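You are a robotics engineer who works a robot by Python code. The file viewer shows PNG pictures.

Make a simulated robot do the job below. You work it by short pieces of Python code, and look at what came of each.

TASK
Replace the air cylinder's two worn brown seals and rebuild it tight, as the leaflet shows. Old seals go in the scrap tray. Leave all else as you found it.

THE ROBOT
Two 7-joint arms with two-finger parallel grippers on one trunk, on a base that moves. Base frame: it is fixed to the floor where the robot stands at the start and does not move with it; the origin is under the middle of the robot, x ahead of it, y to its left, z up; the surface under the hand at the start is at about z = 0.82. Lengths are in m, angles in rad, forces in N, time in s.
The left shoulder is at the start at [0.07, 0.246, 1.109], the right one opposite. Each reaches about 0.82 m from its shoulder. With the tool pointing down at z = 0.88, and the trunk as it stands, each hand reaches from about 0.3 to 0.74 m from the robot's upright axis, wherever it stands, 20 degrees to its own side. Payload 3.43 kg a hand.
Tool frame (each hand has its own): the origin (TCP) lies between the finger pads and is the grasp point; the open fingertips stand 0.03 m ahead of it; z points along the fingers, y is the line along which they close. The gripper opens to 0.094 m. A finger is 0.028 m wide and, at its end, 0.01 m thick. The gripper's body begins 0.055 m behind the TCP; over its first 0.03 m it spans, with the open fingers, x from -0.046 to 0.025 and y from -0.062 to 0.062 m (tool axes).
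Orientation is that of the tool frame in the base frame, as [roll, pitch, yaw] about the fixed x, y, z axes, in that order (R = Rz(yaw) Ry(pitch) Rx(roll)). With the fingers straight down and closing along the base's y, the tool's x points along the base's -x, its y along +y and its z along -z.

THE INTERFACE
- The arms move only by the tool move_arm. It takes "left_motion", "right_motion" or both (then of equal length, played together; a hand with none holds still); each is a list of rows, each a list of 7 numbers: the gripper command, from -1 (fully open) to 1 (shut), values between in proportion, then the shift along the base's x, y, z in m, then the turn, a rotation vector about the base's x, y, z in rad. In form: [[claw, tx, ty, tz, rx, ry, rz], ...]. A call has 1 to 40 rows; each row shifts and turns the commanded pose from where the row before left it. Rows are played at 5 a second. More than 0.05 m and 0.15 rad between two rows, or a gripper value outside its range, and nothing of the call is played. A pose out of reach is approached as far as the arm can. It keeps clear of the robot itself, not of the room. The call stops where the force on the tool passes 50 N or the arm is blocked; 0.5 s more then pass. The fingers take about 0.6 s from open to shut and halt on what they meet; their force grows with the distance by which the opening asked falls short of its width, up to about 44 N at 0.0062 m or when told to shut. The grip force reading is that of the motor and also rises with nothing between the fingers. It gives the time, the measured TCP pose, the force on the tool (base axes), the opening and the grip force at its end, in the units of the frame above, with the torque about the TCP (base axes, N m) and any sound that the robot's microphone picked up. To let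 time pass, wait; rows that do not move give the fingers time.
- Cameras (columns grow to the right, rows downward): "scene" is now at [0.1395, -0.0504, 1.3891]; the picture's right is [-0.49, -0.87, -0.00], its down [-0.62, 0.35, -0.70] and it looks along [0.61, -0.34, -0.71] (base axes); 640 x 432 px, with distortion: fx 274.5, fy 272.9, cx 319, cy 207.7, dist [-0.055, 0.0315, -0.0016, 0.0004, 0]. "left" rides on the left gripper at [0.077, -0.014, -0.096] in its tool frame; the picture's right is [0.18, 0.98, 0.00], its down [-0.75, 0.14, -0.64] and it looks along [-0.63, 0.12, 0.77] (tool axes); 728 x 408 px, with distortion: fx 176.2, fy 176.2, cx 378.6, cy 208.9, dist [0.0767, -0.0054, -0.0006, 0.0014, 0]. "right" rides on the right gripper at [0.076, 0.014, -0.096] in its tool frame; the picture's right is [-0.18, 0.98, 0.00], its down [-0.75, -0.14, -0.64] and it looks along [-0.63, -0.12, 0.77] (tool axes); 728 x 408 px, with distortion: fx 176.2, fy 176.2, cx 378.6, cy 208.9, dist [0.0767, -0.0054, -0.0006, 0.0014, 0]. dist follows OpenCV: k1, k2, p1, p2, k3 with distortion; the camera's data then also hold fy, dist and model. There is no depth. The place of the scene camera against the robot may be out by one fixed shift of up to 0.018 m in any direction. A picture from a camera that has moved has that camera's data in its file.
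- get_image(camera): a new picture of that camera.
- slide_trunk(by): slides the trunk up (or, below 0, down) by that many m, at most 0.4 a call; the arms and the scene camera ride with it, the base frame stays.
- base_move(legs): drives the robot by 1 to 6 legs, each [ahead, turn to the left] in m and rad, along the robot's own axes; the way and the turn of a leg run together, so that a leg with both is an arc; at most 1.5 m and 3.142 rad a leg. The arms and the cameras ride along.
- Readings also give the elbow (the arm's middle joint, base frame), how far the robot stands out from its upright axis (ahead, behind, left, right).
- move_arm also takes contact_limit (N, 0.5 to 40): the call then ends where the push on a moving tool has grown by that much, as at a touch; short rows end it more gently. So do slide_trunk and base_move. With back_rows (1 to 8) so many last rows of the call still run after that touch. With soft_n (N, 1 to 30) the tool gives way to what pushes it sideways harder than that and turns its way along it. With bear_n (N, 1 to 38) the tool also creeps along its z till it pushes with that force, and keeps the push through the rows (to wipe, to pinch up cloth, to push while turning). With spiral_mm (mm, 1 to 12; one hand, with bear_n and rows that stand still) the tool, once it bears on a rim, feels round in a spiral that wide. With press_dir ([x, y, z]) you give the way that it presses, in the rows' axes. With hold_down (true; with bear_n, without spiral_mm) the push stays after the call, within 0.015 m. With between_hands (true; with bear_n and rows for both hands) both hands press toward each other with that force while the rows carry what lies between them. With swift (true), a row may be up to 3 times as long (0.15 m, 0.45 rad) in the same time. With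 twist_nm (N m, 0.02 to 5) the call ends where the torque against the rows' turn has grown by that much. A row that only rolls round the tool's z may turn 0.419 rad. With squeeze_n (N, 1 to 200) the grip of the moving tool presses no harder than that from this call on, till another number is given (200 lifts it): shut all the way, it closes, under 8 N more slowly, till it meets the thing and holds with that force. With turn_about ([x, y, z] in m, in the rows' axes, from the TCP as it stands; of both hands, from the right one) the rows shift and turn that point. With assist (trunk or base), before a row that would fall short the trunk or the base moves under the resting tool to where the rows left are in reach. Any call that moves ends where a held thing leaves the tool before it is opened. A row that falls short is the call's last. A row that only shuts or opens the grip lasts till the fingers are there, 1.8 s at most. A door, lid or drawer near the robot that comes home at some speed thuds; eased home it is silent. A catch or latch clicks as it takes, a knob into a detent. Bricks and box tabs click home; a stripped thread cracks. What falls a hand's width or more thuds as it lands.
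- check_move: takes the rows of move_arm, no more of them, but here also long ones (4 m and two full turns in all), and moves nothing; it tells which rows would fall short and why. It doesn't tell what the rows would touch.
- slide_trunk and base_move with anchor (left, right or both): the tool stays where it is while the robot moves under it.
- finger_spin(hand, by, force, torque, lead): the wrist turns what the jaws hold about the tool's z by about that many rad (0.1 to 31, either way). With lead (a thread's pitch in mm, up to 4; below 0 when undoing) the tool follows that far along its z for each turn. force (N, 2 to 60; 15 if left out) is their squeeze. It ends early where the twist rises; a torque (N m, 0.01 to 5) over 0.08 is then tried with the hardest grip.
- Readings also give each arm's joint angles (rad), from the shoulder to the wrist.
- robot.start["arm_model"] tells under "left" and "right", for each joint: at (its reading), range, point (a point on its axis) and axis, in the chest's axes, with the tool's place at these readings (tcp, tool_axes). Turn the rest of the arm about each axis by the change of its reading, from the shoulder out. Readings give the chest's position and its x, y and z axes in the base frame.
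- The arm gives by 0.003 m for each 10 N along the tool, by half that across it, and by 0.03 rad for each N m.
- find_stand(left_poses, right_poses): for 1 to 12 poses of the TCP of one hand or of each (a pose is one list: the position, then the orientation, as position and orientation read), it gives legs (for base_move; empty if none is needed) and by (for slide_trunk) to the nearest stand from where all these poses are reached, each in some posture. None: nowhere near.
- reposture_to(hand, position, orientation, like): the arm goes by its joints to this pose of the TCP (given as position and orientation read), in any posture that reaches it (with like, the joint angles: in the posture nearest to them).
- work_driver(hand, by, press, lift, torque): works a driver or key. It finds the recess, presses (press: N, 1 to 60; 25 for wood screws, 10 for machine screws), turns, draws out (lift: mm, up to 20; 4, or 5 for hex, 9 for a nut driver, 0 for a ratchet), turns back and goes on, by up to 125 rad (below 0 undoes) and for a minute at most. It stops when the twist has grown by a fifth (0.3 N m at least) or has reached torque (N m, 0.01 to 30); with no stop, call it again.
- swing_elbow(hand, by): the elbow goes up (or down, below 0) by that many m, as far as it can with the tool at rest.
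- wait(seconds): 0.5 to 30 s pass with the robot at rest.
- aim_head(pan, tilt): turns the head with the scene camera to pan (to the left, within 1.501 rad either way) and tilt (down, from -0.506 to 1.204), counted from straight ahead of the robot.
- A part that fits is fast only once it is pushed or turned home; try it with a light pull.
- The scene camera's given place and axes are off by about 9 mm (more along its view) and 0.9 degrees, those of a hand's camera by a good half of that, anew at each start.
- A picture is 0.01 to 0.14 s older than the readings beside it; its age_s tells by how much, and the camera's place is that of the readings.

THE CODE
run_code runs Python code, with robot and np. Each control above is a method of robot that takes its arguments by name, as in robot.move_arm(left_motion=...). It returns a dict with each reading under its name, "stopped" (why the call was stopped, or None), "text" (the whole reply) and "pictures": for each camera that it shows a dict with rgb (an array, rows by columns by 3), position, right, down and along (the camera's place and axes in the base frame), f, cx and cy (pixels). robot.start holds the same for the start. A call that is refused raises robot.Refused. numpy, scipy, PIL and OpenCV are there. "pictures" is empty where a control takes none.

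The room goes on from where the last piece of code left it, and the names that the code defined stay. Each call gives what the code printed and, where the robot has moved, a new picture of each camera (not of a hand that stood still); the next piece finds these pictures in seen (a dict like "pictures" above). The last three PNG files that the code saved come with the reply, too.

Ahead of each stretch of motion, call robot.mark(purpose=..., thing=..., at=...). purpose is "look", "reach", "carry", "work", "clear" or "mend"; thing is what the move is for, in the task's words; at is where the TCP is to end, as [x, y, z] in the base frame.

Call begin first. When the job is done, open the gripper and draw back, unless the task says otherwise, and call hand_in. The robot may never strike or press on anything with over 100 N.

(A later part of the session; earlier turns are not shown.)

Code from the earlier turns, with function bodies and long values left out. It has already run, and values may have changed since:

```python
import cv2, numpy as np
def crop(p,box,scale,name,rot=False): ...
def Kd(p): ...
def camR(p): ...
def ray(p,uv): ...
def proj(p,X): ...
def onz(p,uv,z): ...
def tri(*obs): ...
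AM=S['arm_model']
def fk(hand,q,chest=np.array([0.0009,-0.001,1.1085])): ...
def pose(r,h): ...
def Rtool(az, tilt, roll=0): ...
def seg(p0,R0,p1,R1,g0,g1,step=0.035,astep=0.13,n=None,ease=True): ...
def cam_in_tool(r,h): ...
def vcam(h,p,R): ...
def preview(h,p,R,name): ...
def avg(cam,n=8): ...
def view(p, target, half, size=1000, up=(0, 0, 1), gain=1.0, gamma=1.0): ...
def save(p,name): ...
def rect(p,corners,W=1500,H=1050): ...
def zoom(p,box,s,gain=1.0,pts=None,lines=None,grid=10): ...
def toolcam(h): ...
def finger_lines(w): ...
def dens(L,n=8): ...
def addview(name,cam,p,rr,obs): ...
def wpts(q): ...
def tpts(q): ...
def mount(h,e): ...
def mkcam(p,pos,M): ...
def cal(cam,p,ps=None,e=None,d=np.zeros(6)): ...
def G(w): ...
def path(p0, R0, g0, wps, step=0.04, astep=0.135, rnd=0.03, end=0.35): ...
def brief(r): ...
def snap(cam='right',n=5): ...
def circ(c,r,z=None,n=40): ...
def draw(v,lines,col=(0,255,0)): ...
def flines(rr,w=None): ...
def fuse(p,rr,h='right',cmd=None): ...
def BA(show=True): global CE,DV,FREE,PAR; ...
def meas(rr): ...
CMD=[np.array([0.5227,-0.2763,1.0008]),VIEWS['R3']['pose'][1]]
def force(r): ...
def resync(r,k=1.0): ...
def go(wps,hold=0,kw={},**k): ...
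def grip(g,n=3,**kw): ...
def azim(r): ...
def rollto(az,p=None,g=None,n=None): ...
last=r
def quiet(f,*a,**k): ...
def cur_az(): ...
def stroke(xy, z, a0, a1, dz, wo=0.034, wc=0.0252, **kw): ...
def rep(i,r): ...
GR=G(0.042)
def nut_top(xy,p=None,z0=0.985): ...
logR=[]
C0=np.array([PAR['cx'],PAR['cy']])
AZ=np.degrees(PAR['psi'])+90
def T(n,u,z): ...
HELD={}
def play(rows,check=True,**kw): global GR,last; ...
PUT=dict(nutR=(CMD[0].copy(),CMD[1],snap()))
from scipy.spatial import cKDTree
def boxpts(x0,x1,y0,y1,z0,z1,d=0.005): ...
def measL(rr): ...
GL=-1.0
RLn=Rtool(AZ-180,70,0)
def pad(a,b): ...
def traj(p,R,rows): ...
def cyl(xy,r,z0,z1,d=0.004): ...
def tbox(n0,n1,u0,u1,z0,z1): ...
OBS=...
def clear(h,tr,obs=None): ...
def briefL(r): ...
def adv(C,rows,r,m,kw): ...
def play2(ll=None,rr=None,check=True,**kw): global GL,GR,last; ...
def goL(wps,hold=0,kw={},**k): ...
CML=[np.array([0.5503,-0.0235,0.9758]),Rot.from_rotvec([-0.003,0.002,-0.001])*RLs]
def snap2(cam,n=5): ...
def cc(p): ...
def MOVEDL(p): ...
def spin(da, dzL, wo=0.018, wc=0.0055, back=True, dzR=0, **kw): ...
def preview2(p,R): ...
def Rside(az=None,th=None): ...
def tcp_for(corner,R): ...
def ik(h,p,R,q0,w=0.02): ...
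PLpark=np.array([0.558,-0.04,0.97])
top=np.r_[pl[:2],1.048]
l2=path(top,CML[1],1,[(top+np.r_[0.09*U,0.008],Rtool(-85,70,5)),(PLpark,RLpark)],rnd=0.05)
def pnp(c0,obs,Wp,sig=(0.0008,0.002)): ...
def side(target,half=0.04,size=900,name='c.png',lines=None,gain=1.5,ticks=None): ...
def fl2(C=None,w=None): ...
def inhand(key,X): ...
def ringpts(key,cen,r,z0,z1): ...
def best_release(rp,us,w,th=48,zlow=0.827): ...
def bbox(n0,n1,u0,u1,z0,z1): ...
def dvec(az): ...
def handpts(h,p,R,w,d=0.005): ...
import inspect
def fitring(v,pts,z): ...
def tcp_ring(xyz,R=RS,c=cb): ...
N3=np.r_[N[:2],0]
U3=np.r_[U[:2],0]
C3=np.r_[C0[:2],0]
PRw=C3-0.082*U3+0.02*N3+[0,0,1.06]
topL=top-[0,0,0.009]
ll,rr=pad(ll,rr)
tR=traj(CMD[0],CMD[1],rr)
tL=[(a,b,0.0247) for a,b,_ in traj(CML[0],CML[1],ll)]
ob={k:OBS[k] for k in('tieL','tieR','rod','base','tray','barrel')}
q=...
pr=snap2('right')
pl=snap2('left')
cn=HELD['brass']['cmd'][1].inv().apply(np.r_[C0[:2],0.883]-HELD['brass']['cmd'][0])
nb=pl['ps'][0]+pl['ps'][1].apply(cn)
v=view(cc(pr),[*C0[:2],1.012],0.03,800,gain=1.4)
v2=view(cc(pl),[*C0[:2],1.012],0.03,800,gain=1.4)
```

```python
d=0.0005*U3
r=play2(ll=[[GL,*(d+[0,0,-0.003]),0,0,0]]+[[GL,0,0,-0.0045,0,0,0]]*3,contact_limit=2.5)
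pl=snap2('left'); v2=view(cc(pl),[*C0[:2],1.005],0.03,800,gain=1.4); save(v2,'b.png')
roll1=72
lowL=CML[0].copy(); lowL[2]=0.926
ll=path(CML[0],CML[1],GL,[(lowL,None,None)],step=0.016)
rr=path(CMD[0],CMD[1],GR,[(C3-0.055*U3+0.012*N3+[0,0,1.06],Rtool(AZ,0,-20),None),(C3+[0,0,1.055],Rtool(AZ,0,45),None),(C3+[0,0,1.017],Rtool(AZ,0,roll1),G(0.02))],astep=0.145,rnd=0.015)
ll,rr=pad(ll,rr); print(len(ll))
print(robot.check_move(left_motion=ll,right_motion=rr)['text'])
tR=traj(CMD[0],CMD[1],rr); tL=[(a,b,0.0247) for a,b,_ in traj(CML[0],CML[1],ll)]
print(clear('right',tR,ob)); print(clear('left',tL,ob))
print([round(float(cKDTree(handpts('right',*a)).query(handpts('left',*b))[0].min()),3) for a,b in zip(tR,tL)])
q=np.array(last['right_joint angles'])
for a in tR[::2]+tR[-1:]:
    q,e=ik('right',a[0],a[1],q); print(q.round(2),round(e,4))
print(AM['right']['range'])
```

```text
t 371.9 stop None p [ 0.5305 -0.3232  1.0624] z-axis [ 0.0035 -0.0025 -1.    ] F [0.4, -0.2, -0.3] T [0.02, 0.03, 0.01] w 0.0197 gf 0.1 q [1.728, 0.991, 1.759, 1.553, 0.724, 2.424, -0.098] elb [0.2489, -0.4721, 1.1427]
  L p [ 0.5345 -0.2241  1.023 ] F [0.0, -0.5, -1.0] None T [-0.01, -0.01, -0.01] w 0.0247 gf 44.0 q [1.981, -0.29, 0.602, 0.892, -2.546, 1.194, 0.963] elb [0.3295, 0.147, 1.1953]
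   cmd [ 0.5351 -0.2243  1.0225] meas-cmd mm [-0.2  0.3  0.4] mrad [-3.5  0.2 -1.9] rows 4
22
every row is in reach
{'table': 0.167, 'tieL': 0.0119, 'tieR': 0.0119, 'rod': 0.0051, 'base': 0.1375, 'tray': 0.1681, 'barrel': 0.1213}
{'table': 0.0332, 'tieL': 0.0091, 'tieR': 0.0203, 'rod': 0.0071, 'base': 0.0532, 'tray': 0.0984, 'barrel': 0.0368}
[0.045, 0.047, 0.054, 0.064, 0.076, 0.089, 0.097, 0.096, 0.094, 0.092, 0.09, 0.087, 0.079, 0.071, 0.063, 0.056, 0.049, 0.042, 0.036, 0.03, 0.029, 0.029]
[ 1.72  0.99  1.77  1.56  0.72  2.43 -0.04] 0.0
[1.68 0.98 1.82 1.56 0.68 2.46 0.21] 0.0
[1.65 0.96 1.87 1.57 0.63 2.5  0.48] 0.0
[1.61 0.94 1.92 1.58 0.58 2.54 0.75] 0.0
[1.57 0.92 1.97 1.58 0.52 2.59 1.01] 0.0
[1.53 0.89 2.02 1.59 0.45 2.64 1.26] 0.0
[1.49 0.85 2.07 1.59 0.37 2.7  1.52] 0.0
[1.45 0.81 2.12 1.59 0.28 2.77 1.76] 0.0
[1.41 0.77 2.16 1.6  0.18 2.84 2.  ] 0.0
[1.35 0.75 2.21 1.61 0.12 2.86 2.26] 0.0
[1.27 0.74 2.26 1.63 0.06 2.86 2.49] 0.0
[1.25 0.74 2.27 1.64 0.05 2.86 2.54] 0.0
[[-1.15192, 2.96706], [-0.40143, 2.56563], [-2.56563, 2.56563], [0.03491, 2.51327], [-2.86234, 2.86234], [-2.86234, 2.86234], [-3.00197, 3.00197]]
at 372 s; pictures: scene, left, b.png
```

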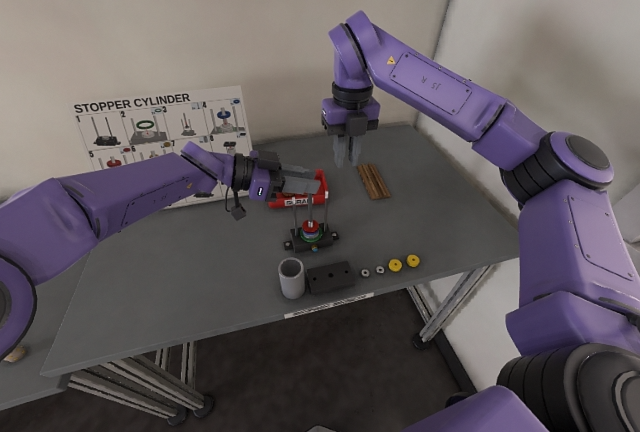

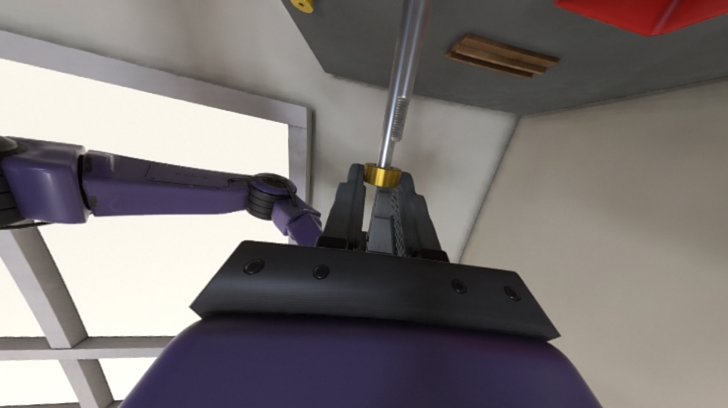

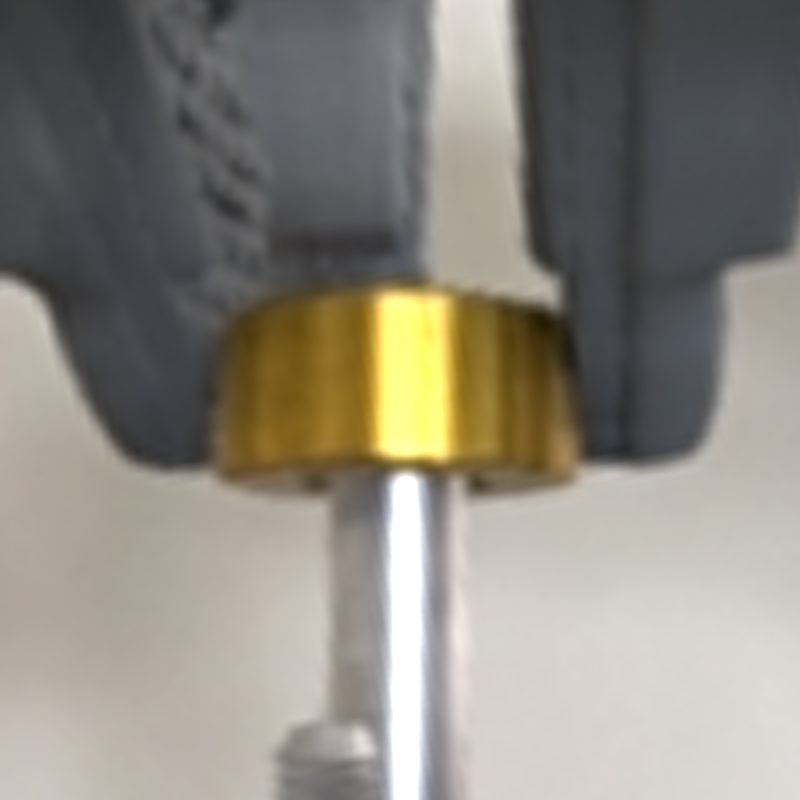

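```python
for k in HELD:
    rr0=HELD[k]['pic']['rr']; print(k,rr0['right_joint angles'],rr0['right_elbow'])
for k in PUT:
    try:
        rr0=PUT[k][2]['rr']; print('put',k,rr0['right_joint angles'],rr0['right_elbow'])
    except Exception as e: print(k,type(PUT[k]),e)
q0=np.array(HELD['brass']['pic']['rr']['right_joint angles']); q0[6]-=1.57
q,e=ik('right',CMD[0],CMD[1],q0); print(q.round(2),e, fk('right',q)[2])
print(fk('right',np.array(last['right_joint angles']))[2])
```

```text
nutR [2.257, 0.878, 0.981, 1.665, 1.408, 1.824, 1.049] [0.2395, -0.4536, 1.2213]
nutL [2.176, 0.688, 1.014, 1.597, 1.497, 1.723, 1.197] [0.2759, -0.4108, 1.2278]
spR [2.236, 0.876, 0.916, 1.698, 1.449, 1.7, 1.957] [0.2399, -0.4552, 1.2199]
spL [2.166, 0.684, 0.981, 1.611, 1.52, 1.662, 2.059] [0.277, -0.4086, 1.2293]
plate [2.178, 0.784, 0.932, 1.67, 1.492, 1.632, 2.028] [0.2611, -0.4365, 1.2203]
plate2 [2.26, 0.764, 0.944, 1.632, 1.515, 1.738, 1.967] [0.2551, -0.4321, 1.2399]
barrel [2.154, 0.784, 0.923, 1.679, 1.489, 1.593, 2.061] [0.2659, -0.4354, 1.2187]
barrel2 [2.244, 0.77, 0.935, 1.644, 1.511, 1.71, 1.983] [0.2583, -0.4323, 1.2325]
brass [2.269, 0.759, 0.932, 1.632, 1.522, 1.731, 1.965] [0.2536, -0.4278, 1.2374]
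brass_top [1.901, 1.356, 0.935, 1.649, 2.454, 1.145, -1.93] [0.1553, -0.5242, 1.1173]
red [1.819, 1.234, 0.953, 1.679, 2.571, 0.96, -1.888] [0.189, -0.5142, 1.1225]
red_top [2.129, 1.297, 1.009, 1.742, 2.361, 1.164, -1.569] [0.1677, -0.5198, 1.1541]
oldp [1.491, 1.248, 1.211, 1.6, 2.754, 1.042, -2.157] [0.1866, -0.5106, 1.0917]
piston [1.705, 1.347, 1.304, 1.73, 2.562, 1.096, -1.805] [0.1602, -0.5229, 1.1135]
oldb [1.257, 1.222, 1.401, 1.524, 2.796, 1.117, -2.288] [0.1887, -0.509, 1.0652]
green [0.937, 1.093, 2.011, 0.888, 2.531, 0.665, -1.641] [0.2056, -0.4904, 1.0287]
blue [0.719, 1.337, 2.047, 1.199, 2.871, 0.759, -1.995] [0.1392, -0.5188, 1.0523]
red2 [0.862, 1.356, 1.881, 1.368, 2.36, 1.415, -2.265] [0.1439, -0.5238, 1.0566]
put nutR [2.4, 1.873, 0.651, 2.19, 0.681, 1.969, 1.59] [0.0398, -0.5277, 1.0416]
put nutL [2.459, 1.698, 0.522, 2.231, 0.82, 1.819, 1.834] [0.0771, -0.5356, 1.0756]
put spR [2.361, 1.485, 0.543, 2.244, 0.991, 1.606, 2.08] [0.1142, -0.5338, 1.1169]
put spL [2.264, 1.309, 0.618, 2.238, 1.103, 1.489, 2.234] [0.1566, -0.5219, 1.1463]
put plate [2.103, 0.995, 0.801, 2.168, 1.257, 1.37, 2.478] [0.2334, -0.4778, 1.1779]
put barrel [2.136, 0.73, 0.977, 2.053, 1.454, 1.449, 2.546] [0.2745, -0.4201, 1.2211]
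put red [1.782, 1.33, 0.812, 1.412, 2.578, 1.302, -2.311] [0.1621, -0.5241, 1.1115]
put piston [1.487, 1.004, 1.457, 1.321, 2.58, 1.145, -1.901] [0.2508, -0.4755, 1.0918]
[2.41 0.88 0.83 1.56 1.47 1.87 0.13] 1.8494273790704362e-06 [[ 0.0708 -0.1778  1.1086]
 [ 0.0708 -0.247   1.1086]
 [ 0.1081 -0.3138  1.1499]
 [ 0.2212 -0.4556  1.2451]
 [ 0.3286 -0.4292  1.2562]
 [ 0.5303 -0.3244  1.25  ]
 [ 0.5303 -0.3244  1.195 ]]
[[ 0.0708 -0.1778  1.1086]
 [ 0.0708 -0.247   1.1086]
 [ 0.1178 -0.3197  1.1161]
 [ 0.2507 -0.4733  1.1428]
 [ 0.3511 -0.4424  1.1789]
 [ 0.5312 -0.3234  1.2506]
 [ 0.5313 -0.3236  1.1956]]
at 372 s; pictures: none, as the robot has not moved
```

```python
robot.mark(purpose='reach',thing='piston rod',at=[*C0[:2].tolist(),1.017])
r=robot.swing_elbow(hand='right',by=0.095); last=r; brief(r); briefL(r)
print(meas(r)[0]-CMD[0],(meas(r)[1]*CMD[1].inv()).as_rotvec())
roll1=51.6
rr=path(CMD[0],CMD[1],GR,[(C3-0.055*U3+0.012*N3+[0,0,1.06],Rtool(AZ,0,-30),None),(C3+[0,0,1.055],Rtool(AZ,0,28),None),(C3+[0,0,1.017],Rtool(AZ,0,roll1),G(0.02))],astep=0.145,rnd=0.015)
ll=path(CML[0],CML[1],GL,[(lowL,None,None)],step=0.016)
ll,rr=pad(ll,rr); print(len(ll))
print(robot.check_move(left_motion=ll,right_motion=rr)['text'])
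tR=traj(CMD[0],CMD[1],rr); tL=[(a,b,0.0247) for a,b,_ in traj(CML[0],CML[1],ll)]
print(clear('right',tR,ob)); print([round(float(cKDTree(handpts('right',*a)).query(handpts('left',*b))[0].min()),3) for a,b in zip(tR,tL)])
q=np.array(last['right_joint angles'])
for a in tR[::3]+tR[-1:]:
    q,e=ik('right',a[0],a[1],q); print(q.round(2),round(e,4))
```

```text
t 373.5 stop None p [ 0.5308 -0.3231  1.0625] z-axis [ 0.0011 -0.004  -1.    ] F [0.0, -0.7, -0.6] T [0.01, 0.01, -0.02] w 0.0197 gf 0.0 q [2.33, 0.906, 0.935, 1.55, 1.379, 1.934, 0.119] elb [0.225, -0.4573, 1.2346]
  L p [ 0.5342 -0.2239  1.0231] F [0.1, 1.1, -0.3] None T [0.0, 0.01, 0.04] w 0.0247 gf 44.0 q [1.979, -0.291, 0.6, 0.892, -2.546, 1.194, 0.962] elb [0.3316, 0.1457, 1.1966]
[0.0009 0.0014 0.0025] [-0.0038 -0.0003 -0.0019]
19
every row is in reach
{'table': 0.167, 'tieL': 0.0104, 'tieR': 0.0104, 'rod': 0.0051, 'base': 0.1375, 'tray': 0.1662, 'barrel': 0.1214}
[0.045, 0.046, 0.053, 0.063, 0.075, 0.087, 0.092, 0.091, 0.088, 0.085, 0.08, 0.074, 0.065, 0.056, 0.047, 0.039, 0.031, 0.028, 0.028]
[2.33 0.91 0.94 1.56 1.38 1.94 0.19] 0.0
[2.31 0.9  0.97 1.57 1.37 1.94 0.62] 0.0
[2.29 0.89 1.01 1.58 1.37 1.94 1.08] 0.0
[2.26 0.86 1.04 1.59 1.36 1.94 1.55] 0.0
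[2.22 0.83 1.09 1.59 1.37 1.94 2.03] 0.0
[2.17 0.81 1.13 1.61 1.36 1.91 2.52] 0.0
[2.11 0.83 1.14 1.64 1.34 1.86 2.85] 0.0
[2.11 0.83 1.14 1.64 1.34 1.86 2.85] 0.0
at 373 s; pictures: scene
```

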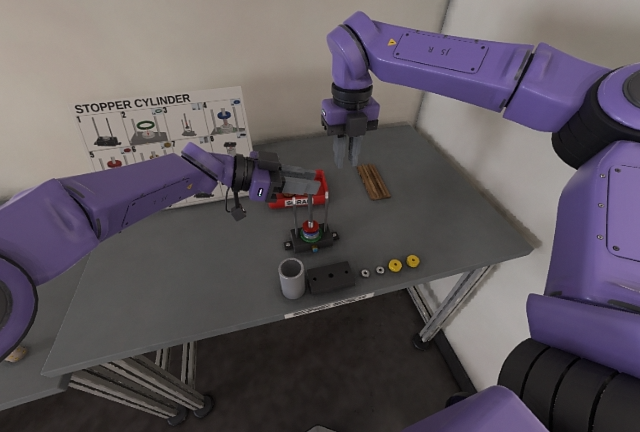

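```python
resync(last,0.6)
rr=path(CMD[0],CMD[1],GR,[(C3-0.055*U3+0.012*N3+[0,0,1.06],Rtool(AZ,0,-30),None),(C3+[0,0,1.055],Rtool(AZ,0,28),None),(C3+[0,0,1.017],Rtool(AZ,0,roll1),G(0.02))],astep=0.145,rnd=0.015)
ll=path(CML[0],CML[1],GL,[(lowL,None,None)],step=0.012)
ll,rr=pad(ll,rr)
robot.mark(purpose='carry',thing='brass nut',at=[0.535,-0.2243,0.914])
r=play2(ll,rr)
pr=snap2('right'); pl=snap2('left')
v=view(cc(pr),[*C0[:2],1.0],0.03,800,gain=1.4); save(draw(v,fl2()+[circ([*C0[:2],1.0095],0.005)]),'a.png')
v2=view(cc(pl),[*C0[:2],0.885],0.04,800,gain=1.6); save(v2,'b.png')
```

```text
t 377.8 stop None p [ 0.5322 -0.2398  1.0176] z-axis [-0.0012 -0.0023 -1.    ] F [0.7, -0.6, -0.4] T [0.01, 0.02, -0.03] w 0.0197 gf 0.0 q [2.114, 0.82, 1.129, 1.632, 1.346, 1.847, 2.854] elb [0.2598, -0.4413, 1.2138]
    right joints allow a turn about the tool's z of: [0.175, -5.76]
   cmd [ 0.5307 -0.24    1.017 ] meas-cmd mm [1.5 0.6 1. ] mrad [-0.8  1.  -0.8] rows 19
  L p [ 0.5342 -0.2242  0.9261] F [1.2, 0.1, -1.2] None T [0.02, 0.01, 0.02] w 0.0247 gf 44.0 q [1.751, -0.34, 0.524, 0.773, -2.527, 1.18, 0.841] elb [0.3394, 0.1346, 1.1332]
   cmd [ 0.5351 -0.2243  0.926 ] meas-cmd mm [-0.6  0.1  0.5] mrad [-2.9 -0.5 -2.2] rows 19
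at 378 s; pictures: scene, right, left, a.png, b.png
```

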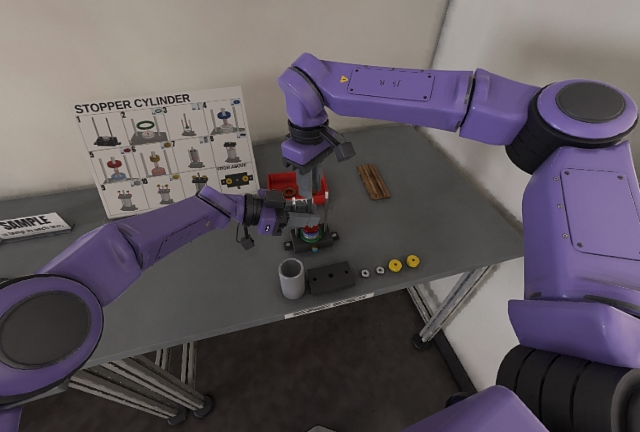

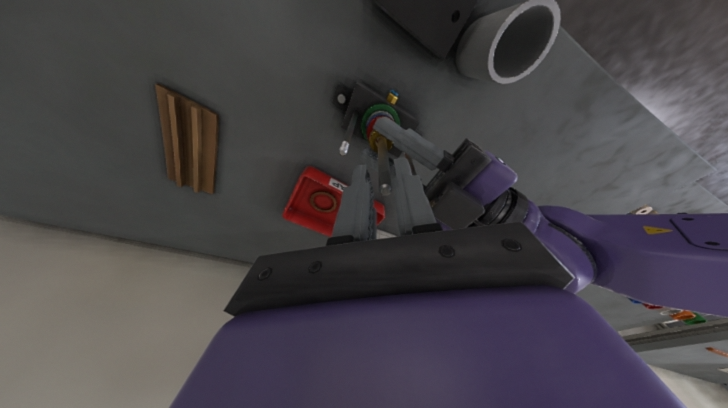

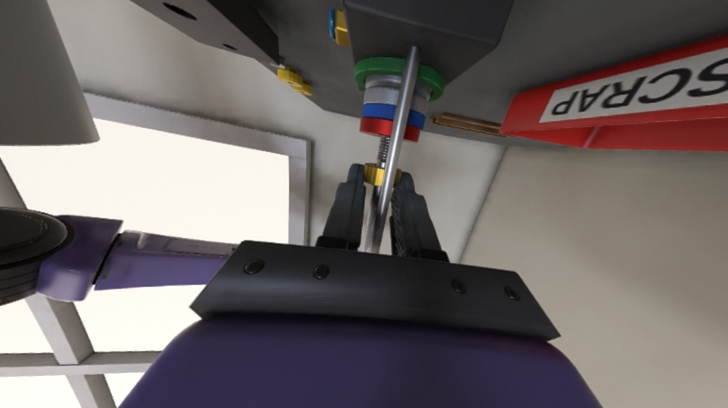

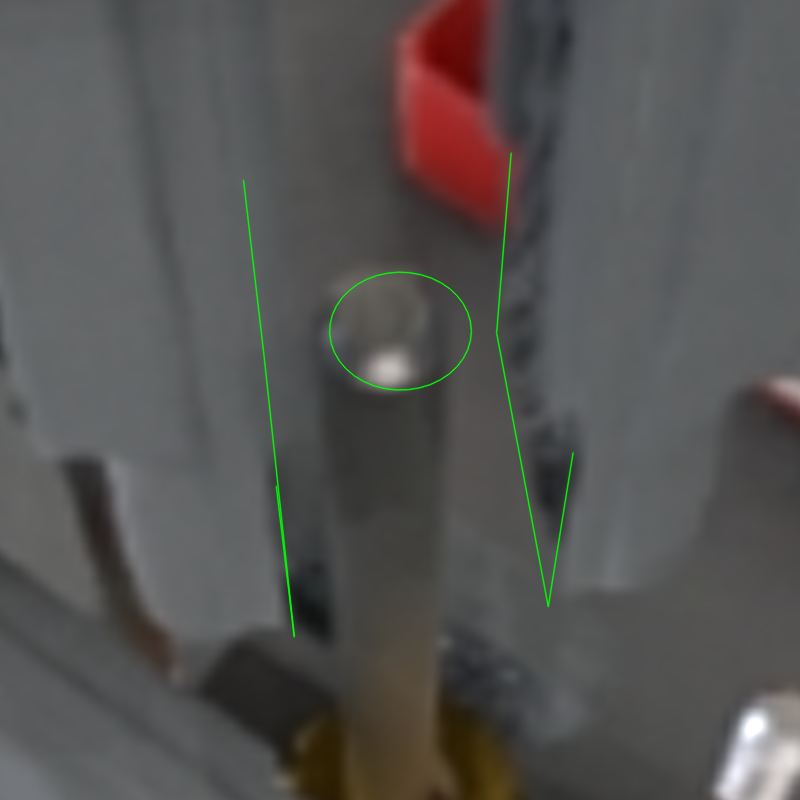

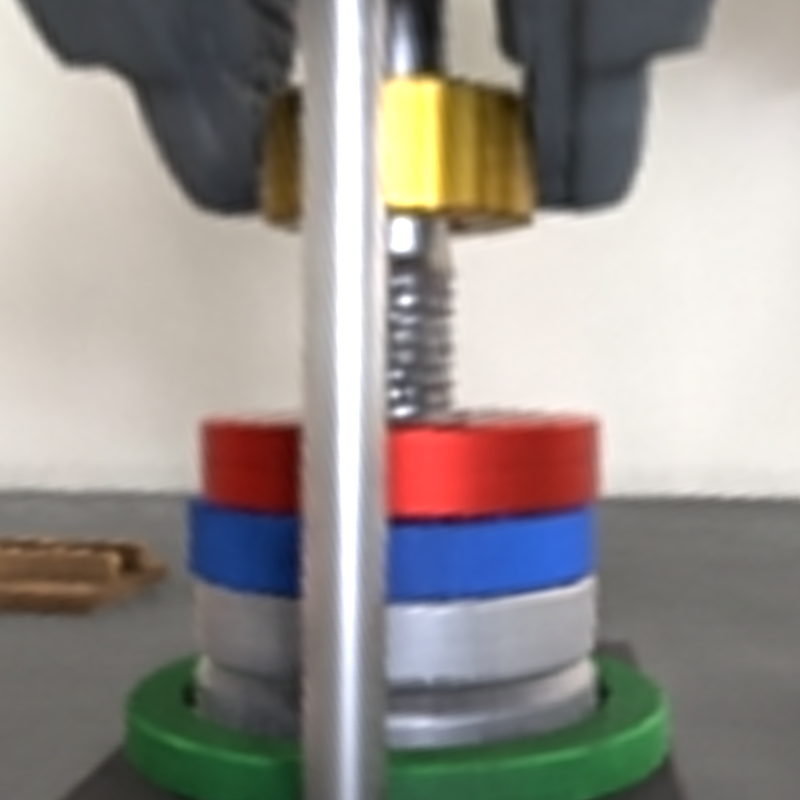

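```python
r=play2(ll=[[GL,0,0,-0.003,0,0,0]]*2+[[GL,0,0,-0.002,0,0,0]]*5,contact_limit=3)
print(r['text'])
pl=snap2('left'); v2=view(cc(pl),[*C0[:2],0.885],0.04,800,gain=1.6); save(v2,'b.png')
```

```text
t 380.0 stop stopped in row 7 (left hand): the force on the tool changed by as much as was asked; the commanded pose now lies on the row's line, as far along as the tool got p [ 0.532  -0.2398  1.0176] z-axis [-0.0012 -0.0023 -1.    ] F [-0.1, 0.4, -0.2] T [0.0, 0.04, 0.01] w 0.0197 gf 0.0 q [2.117, 0.819, 1.129, 1.63, 1.346, 1.852, 2.85] elb [0.2643, -0.4368, 1.2083]
    stopped in row 7 (left hand): the force on the tool changed by as much as was asked; the commanded pose now lies on the row's line, as far along as the tool got
  L p [ 0.5334 -0.225   0.9128] F [0.2, -0.3, 0.6] None T [-0.05, 0.08, -0.02] w 0.0247 gf 43.6 q [1.707, -0.333, 0.548, 0.747, -2.569, 1.171, 0.845] elb [0.338, 0.1397, 1.1213]
   cmd [ 0.5351 -0.2243  0.9129] meas-cmd mm [-1.5 -0.5  0. ] mrad [-4.2  1.7 -0.9] rows 7
time: 380.0
left_position: [0.5334, -0.225, 0.9128]
left_orientation: [-3.141, 1.226, 1.328]
left_wrist_force: [0.2, -0.3, 0.6]
left_wrist_torque: [-0.05, 0.08, -0.02]
left_gripper_width: 0.0247
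left_finger_force: 43.6
left_joint angles: [1.707, -0.333, 0.548, 0.747, -2.569, 1.171, 0.845]
left_elbow: [0.338, 0.1397, 1.1213]
right_position: [0.532, -0.2398, 1.0176]
right_orientation: [-3.14, -0.002, -2.716]
right_wrist_force: [-0.1, 0.4, -0.2]
right_wrist_torque: [0.0, 0.04, 0.01]
right_gripper_width: 0.0197
right_finger_force: 0.0
right_joint angles: [2.117, 0.819, 1.129, 1.63, 1.346, 1.852, 2.85]
right_elbow: [0.2643, -0.4368, 1.2083]
left joints allow a turn about the tool's z of: [3.84, -1.222]
trunk travel left (down, up): [-0.69, 0.15]
robot x, y, heading: [-0.0003, 0.0018, 0.0]
stands out: [0.639, 0.272, 0.315, 0.517]
chest position: [0.0002, -0.0004, 1.1101]
chest axes: [[1.0, 0.0, 0.0], [0.0, 1.0, 0.0001], [0.0, -0.0001, 1.0]]
head pan, tilt: [-0.511, 0.796]
stopped in row 7 (left hand): the force on the tool changed by as much as was asked; the commanded pose now lies on the row's line, as far along as the tool got
at 380 s; pictures: scene, left, b.png
```

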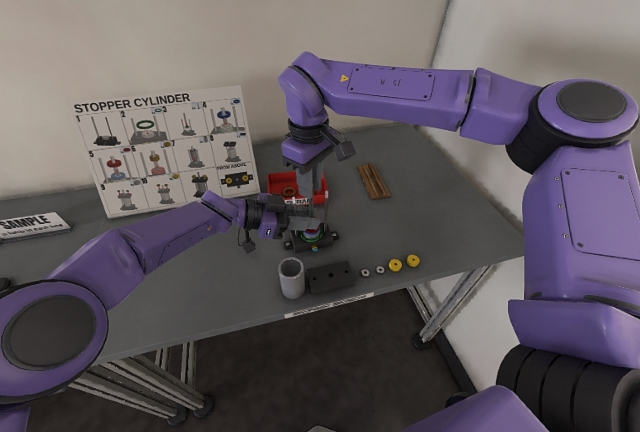

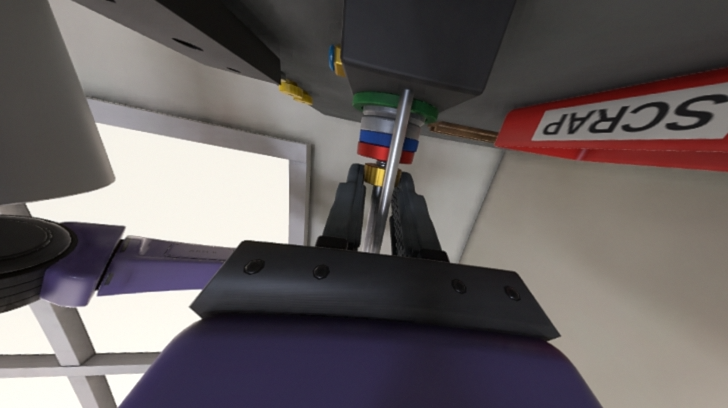

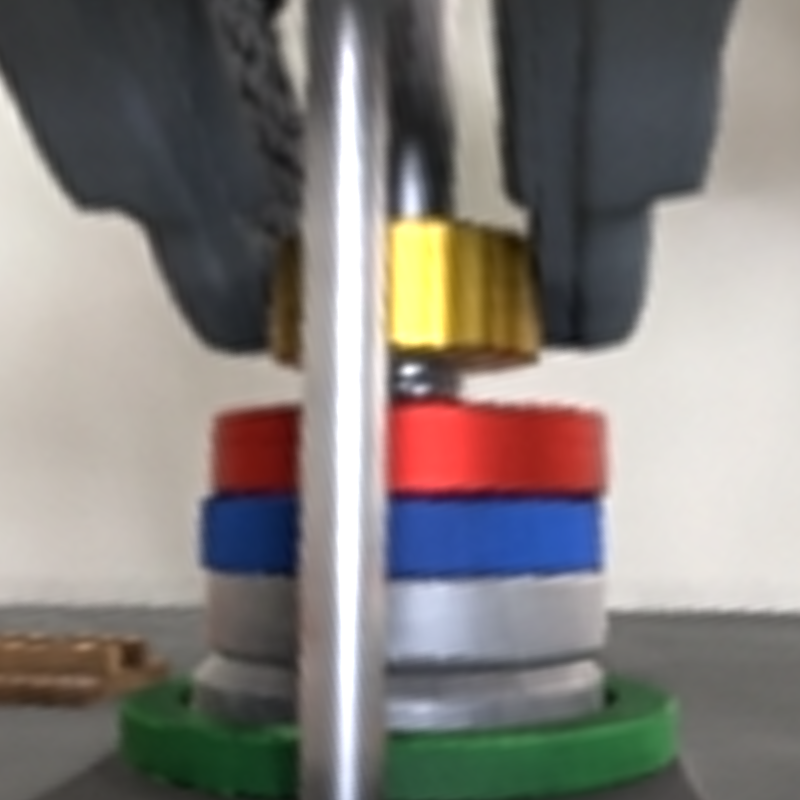

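```python
robot.mark(purpose='work',thing='brass nut',at=[*C0[:2].tolist(),1.017])
def spin2(da,dL,back=0,wo=0.018,wc=0.0055,dR=(0,0,0),**kw):
    z=[0,0,0]; rr=[]
    if back:
        n=int(np.ceil(abs(back)/0.418)); rr=[[G(wo),*z,0,0,0]]+[[G(wo),*z,0,0,back/n]]*n+[[G(wo),*dR,0,0,0]]+[[G(wo),*z,0,0,0]]
    elif np.any(dR): rr=[[GR,*dR,0,0,0]]
    rr+=[[G(wc) if wc>0 else 1.0,*z,0,0,0]]; g=rr[-1][0]; m=len(rr)
    n=int(np.ceil(abs(da)/kw.pop('astep',0.418))); rr+=[[g,*z,0,0,da/n]]*n
    ll=[[GL,0,0,0,0,0,0]]*m+[[GL,*(np.array(dL)/n),0,0,0]]*n
    r=quiet(play2,ll,rr,check=False,**kw)
    print('t',r['time'],r['stopped'],'\n R p',r['right_position'],'F',r['right_wrist_force'],'T',r['right_wrist_torque'],'w',r['right_gripper_width'],'gf',r['right_finger_force'],'q7',r['right_joint angles'][6],'\n L p',r['left_position'],'F',r['left_wrist_force'],'T',r['left_wrist_torque'],'w',r['left_gripper_width'],[l for l in r['text'].split('\n') if 'sound' in l or 'heard' in l],'cmdL',CML[0])
    return r
def lookL(name='b.png',z=0.885):
    pl=snap2('left'); v2=view(cc(pl),[*C0[:2],z],0.04,800,gain=1.6); save(v2,name); return pl,v2
r=spin2(5.4,0.0006*N3+[0,0,-0.0015],dR=(-0.0007,0,0))
pl,v2=lookL()
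```

```text
t 383.7 None 
 R p [0.5318, -0.2398, 1.0179] F [1.6, -0.2, 1.4] T [0.02, 0.05, -0.04] w 0.0089 gf 28.6 q7 -2.536 
 L p [0.5338, -0.2243, 0.9108] F [-1.1, -0.1, -0.4] T [0.01, -0.24, 0.03] w 0.0247 [] cmdL [ 0.5357 -0.2244  0.9114]
at 384 s; pictures: scene, right, b.png
```

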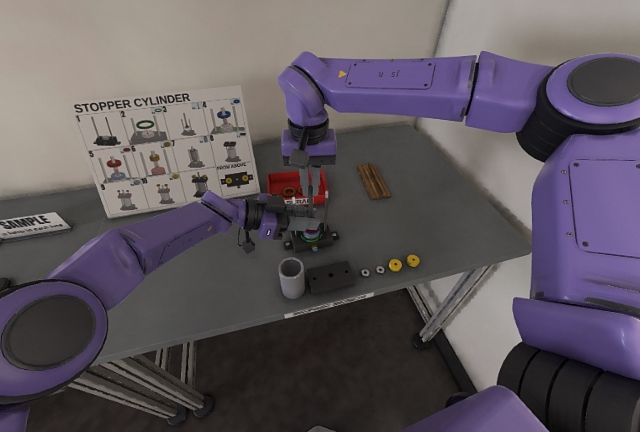

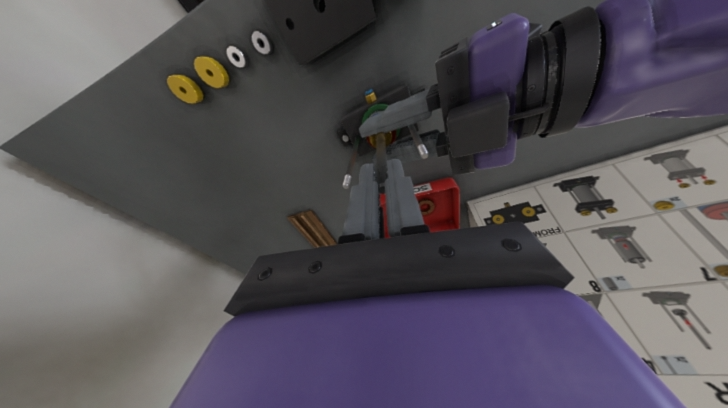

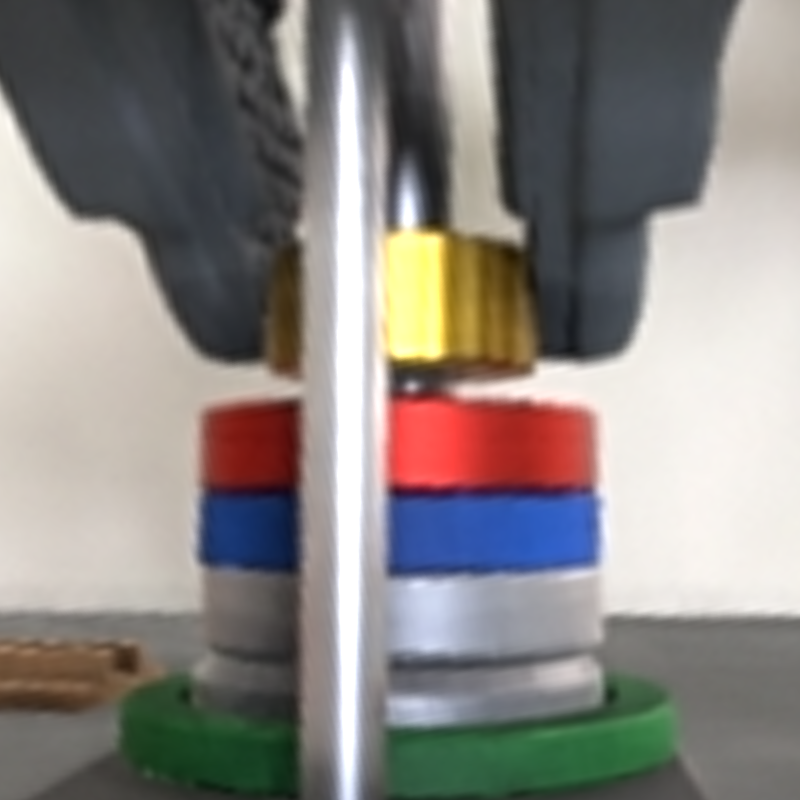

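```python
r=spin2(5.4,[0,0,-0.0015],back=-5.4,dR=(0.0004,0,0))
pl,v2=lookL('a.png')
if abs(r['right_wrist_torque'][2])<0.15:
    r=spin2(5.4,[0,0,-0.0015],back=-5.4)
    pl,v2=lookL('b.png')
```

```text
t 391.2 None 
 R p [0.5314, -0.2391, 1.0178] F [-0.1, -0.7, 1.8] T [0.0, 0.07, -0.04] w 0.0093 gf 29.6 q7 -2.541 
 L p [0.5351, -0.2253, 0.909] F [0.6, -0.4, -4.2] T [0.01, -0.03, 0.02] w 0.0247 [] cmdL [ 0.5357 -0.2244  0.9099]
t 399.2 None 
 R p [0.5311, -0.2386, 1.0176] F [0.6, -1.2, -0.3] T [0.03, 0.01, 0.03] w 0.0086 gf 27.3 q7 -2.532 
 L p [0.5342, -0.225, 0.9083] F [0.2, 0.4, 0.0] T [-0.08, -0.06, -0.02] w 0.0247 [] cmdL [ 0.5357 -0.2244  0.9084]
at 399 s; pictures: scene, a.png, b.png
```

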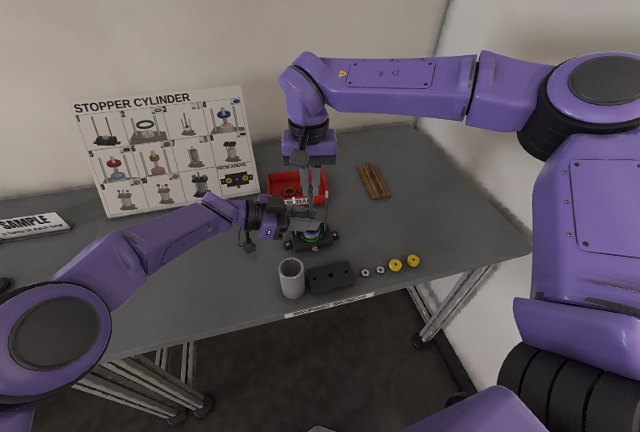

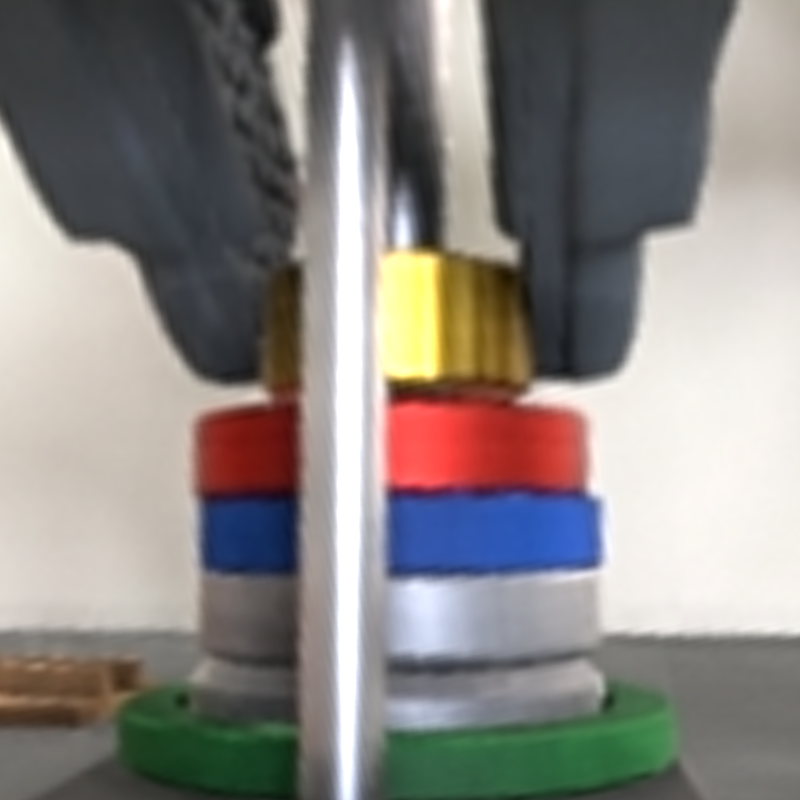

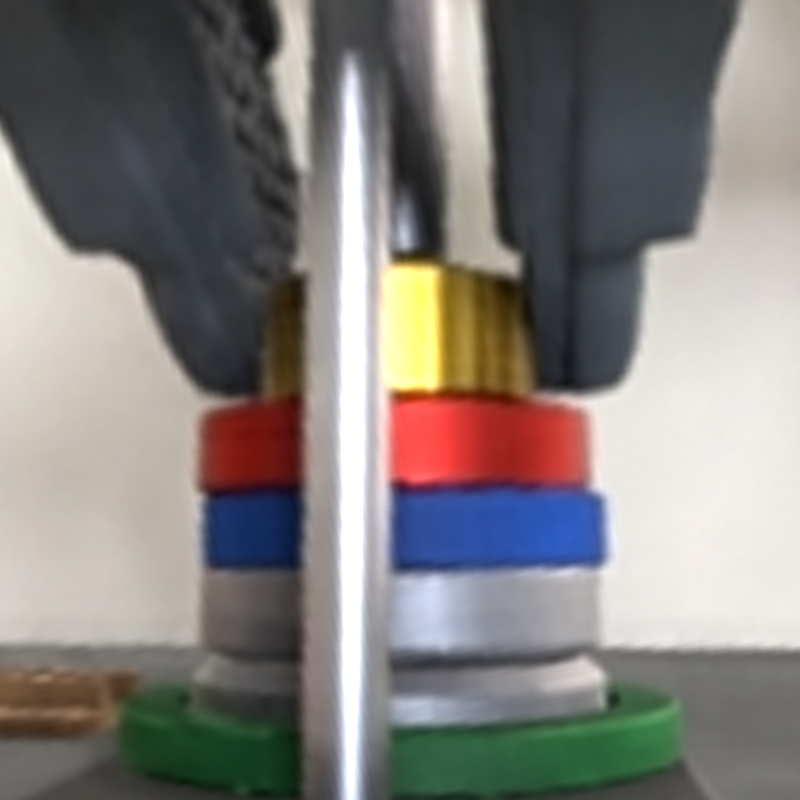

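```python
z3=[0,0,0]; n=13
rr=[[G(0.018),*z3,0,0,0]]+[[G(0.018),*z3,0,0,-5.4/n]]*n+[[G(0.018),*z3,0,0,0]]*2+[[1.0,*z3,0,0,0]]
r=quiet(play,rr,check=False); rep(0,r)
n=22; rr=[[1.0,*z3,0,0,5.4/n]]*n; ll=[[GL,0,0,-0.0014/n,0,0,0]]*n
r=play2(ll,rr,check=False,twist_nm=0.5); print(r['text'])
pl,v2=lookL('b.png')
```

```text
0 t 403.4 None p [ 0.5324 -0.2383  1.0182] az 24 F [0.7, -0.2, 0.2] T [0.0, 0.02, 0.03] w 0.0085 gf 43.7 []
t 408.4 stop None p [ 0.5297 -0.2397  1.018 ] z-axis [ 0.0015 -0.0014 -1.    ] F [1.1, -0.2, 2.0] T [-0.05, -0.02, -0.08] w 0.0085 gf 44.3 q [2.255, 0.766, 0.941, 1.637, 1.508, 1.728, -2.527] elb [0.2572, -0.4304, 1.2408]
    right joints allow a turn about the tool's z of: [5.585, -0.349]
   cmd [ 0.5304 -0.24    1.017 ] meas-cmd mm [-0.4  0.7  1.1] mrad [-1.2 -1.6 -1.5] rows 22
  L p [ 0.5346 -0.2249  0.9074] F [0.7, -1.1, 3.7] None T [0.01, -0.15, 0.14] w 0.0247 gf 44.2 q [1.691, -0.337, 0.541, 0.735, -2.566, 1.166, 0.836] elb [0.3386, 0.1368, 1.1207]
   cmd [ 0.5357 -0.2244  0.907 ] meas-cmd mm [-1.2  0.1  0.1] mrad [-4.3 -3.7  0.5] rows 22
time: 408.4
left_position: [0.5346, -0.2249, 0.9074]
left_orientation: [3.129, 1.226, 1.315]
left_wrist_force: [0.7, -1.1, 3.7]
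left_wrist_torque: [0.01, -0.15, 0.14]
left_gripper_width: 0.0247
left_finger_force: 44.2
left_joint angles: [1.691, -0.337, 0.541, 0.735, -2.566, 1.166, 0.836]
left_elbow: [0.3386, 0.1368, 1.1207]
right_position: [0.5297, -0.2397, 1.018]
right_orientation: [-3.141, 0.002, 2.684]
right_wrist_force: [1.1, -0.2, 2.0]
right_wrist_torque: [-0.05, -0.02, -0.08]
right_gripper_width: 0.0085
right_finger_force: 44.3
right_joint angles: [2.255, 0.766, 0.941, 1.637, 1.508, 1.728, -2.527]
right_elbow: [0.2572, -0.4304, 1.2408]
left joints allow a turn about the tool's z of: [3.84, -2.094]
right joints allow a turn about the tool's z of: [5.585, -0.349]
trunk travel left (down, up): [-0.69, 0.15]
robot x, y, heading: [-0.0003, 0.0018, 0.0]
stands out: [0.639, 0.272, 0.316, 0.509]
chest position: [0.0, 0.0005, 1.11]
chest axes: [[1.0, 0.0, 0.0002], [0.0, 1.0, 0.0], [-0.0002, 0.0, 1.0]]
head pan, tilt: [-0.511, 0.796]
at 408 s; pictures: scene, b.png
```

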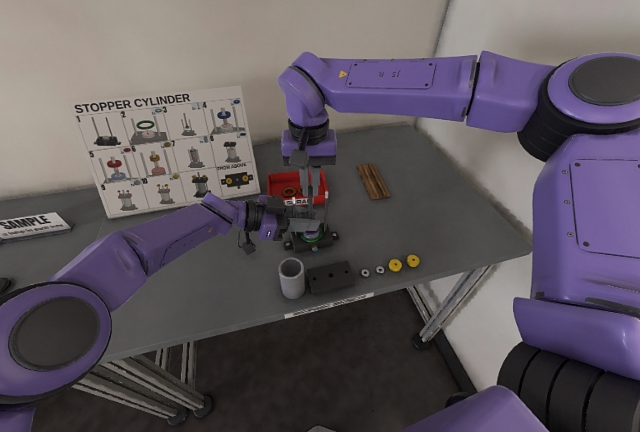

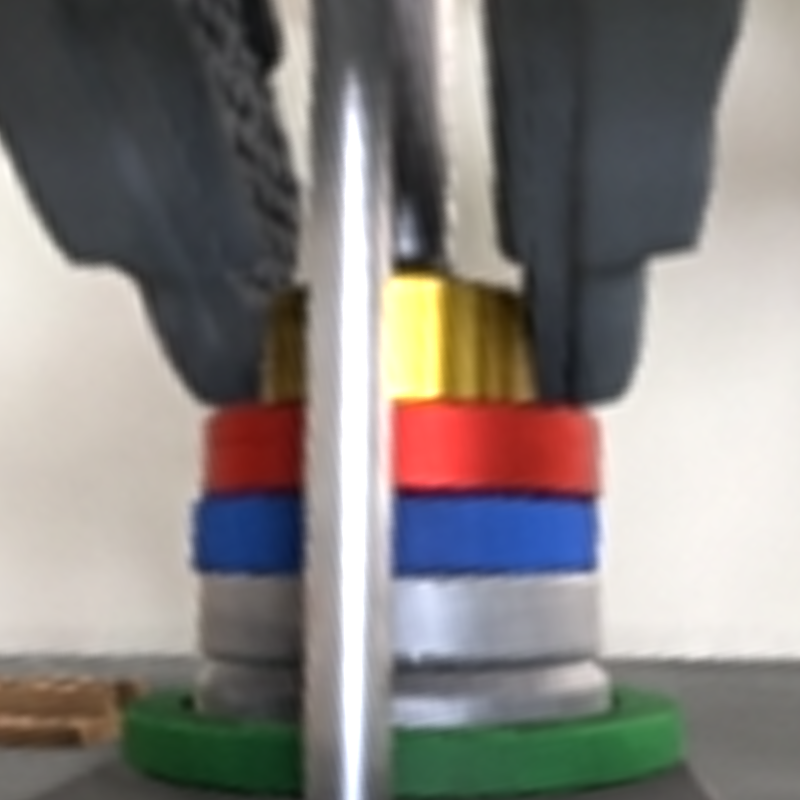

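```python
pb=HELD['brass']['pic']
print({k:pb['rr'][k] for k in pb['rr'] if 'force' in k or 'torque' in k or 'width' in k})
# same hand-fixed view for both pictures
def handview(p,half=0.03,size=800):
    c=cal('left',p,(HELD['brass']['cmd'][0],HELD['brass']['cmd'][1]))
    return view(c,[*C0[:2],0.882],half,size,gain=1.7)
a=handview(pb)['rgb']; pl=snap2('left',8); b=handview(pl)['rgb']
save(np.hstack([a,b]),'a.png')
print(type(logR),len(logR), logR[0] if len(logR) else None)
```

```text
{'left_wrist_force': [-0.5, -0.8, -0.1], 'left_mean force': [-0.01, -0.04, 0.13], 'left_wrist_torque': [0.08, 0.14, 0.0], 'left_gripper_width': 0.0247, 'left_finger_force': 44.0, 'right_wrist_force': [-0.2, 0.0, -0.2], 'right_mean force': [0.31, 0.23, 0.18], 'right_wrist_torque': [0.0, -0.1, 0.0], 'right_gripper_width': 0.009, 'right_finger_force': 44.1}
<class 'list'> 9 (14.730999999999996, 0.98575704732624)
at 408 s; pictures: a.png
```

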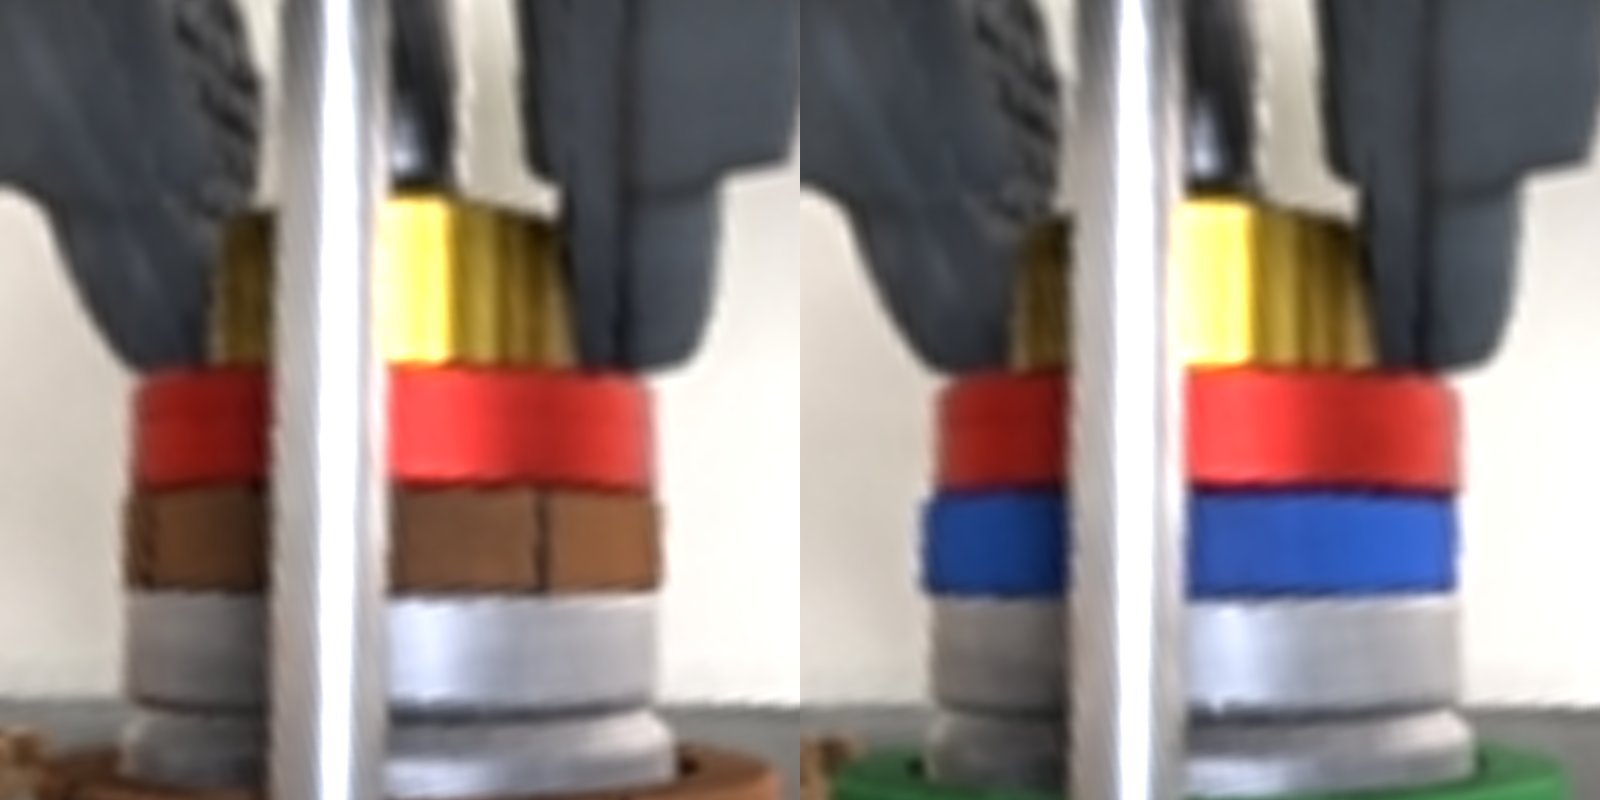

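```python
rr=[[1.0,0,0,0,0,0,0.05]]*6
r=play(rr,check=False,twist_nm=0.3); briefL(r); print(r['right_wrist_torque'],r['left_wrist_torque'],r['stopped'])
for i in range(3):
    g=robot.get_image(camera='left'); print({k:g[k] for k in g if 'torque' in k})
pl2=snap2('left',8); save(np.hstack([b,handview(pl2)['rgb']]),'a.png')
```

```text
t 410.6 stop None p [ 0.5301 -0.2399  1.018 ] z-axis [-0.0021 -0.0003 -1.    ] F [-2.2, 1.6, 0.0] T [0.04, 0.09, -0.13] w 0.0088 gf 44.2 q [2.257, 0.763, 0.937, 1.634, 1.515, 1.726, -2.829] elb [0.2566, -0.4259, 1.2388]
    right joints allow a turn about the tool's z of: [5.76, -0.175]
   cmd [ 0.5304 -0.24    1.017 ] meas-cmd mm [-0.   0.7  1. ] mrad [ 0.4  1.3 -3. ] rows 6
  L p [ 0.5347 -0.225   0.9074] F [3.1, -2.1, 2.9] None T [0.06, 0.03, 0.14] w 0.0247 gf 44.2 q [1.691, -0.337, 0.539, 0.731, -2.567, 1.169, 0.841] elb [0.3386, 0.1368, 1.1207]
[0.04, 0.09, -0.13] [0.06, 0.03, 0.14] None
{}
{}
{}
at 411 s; pictures: scene, right, a.png
```

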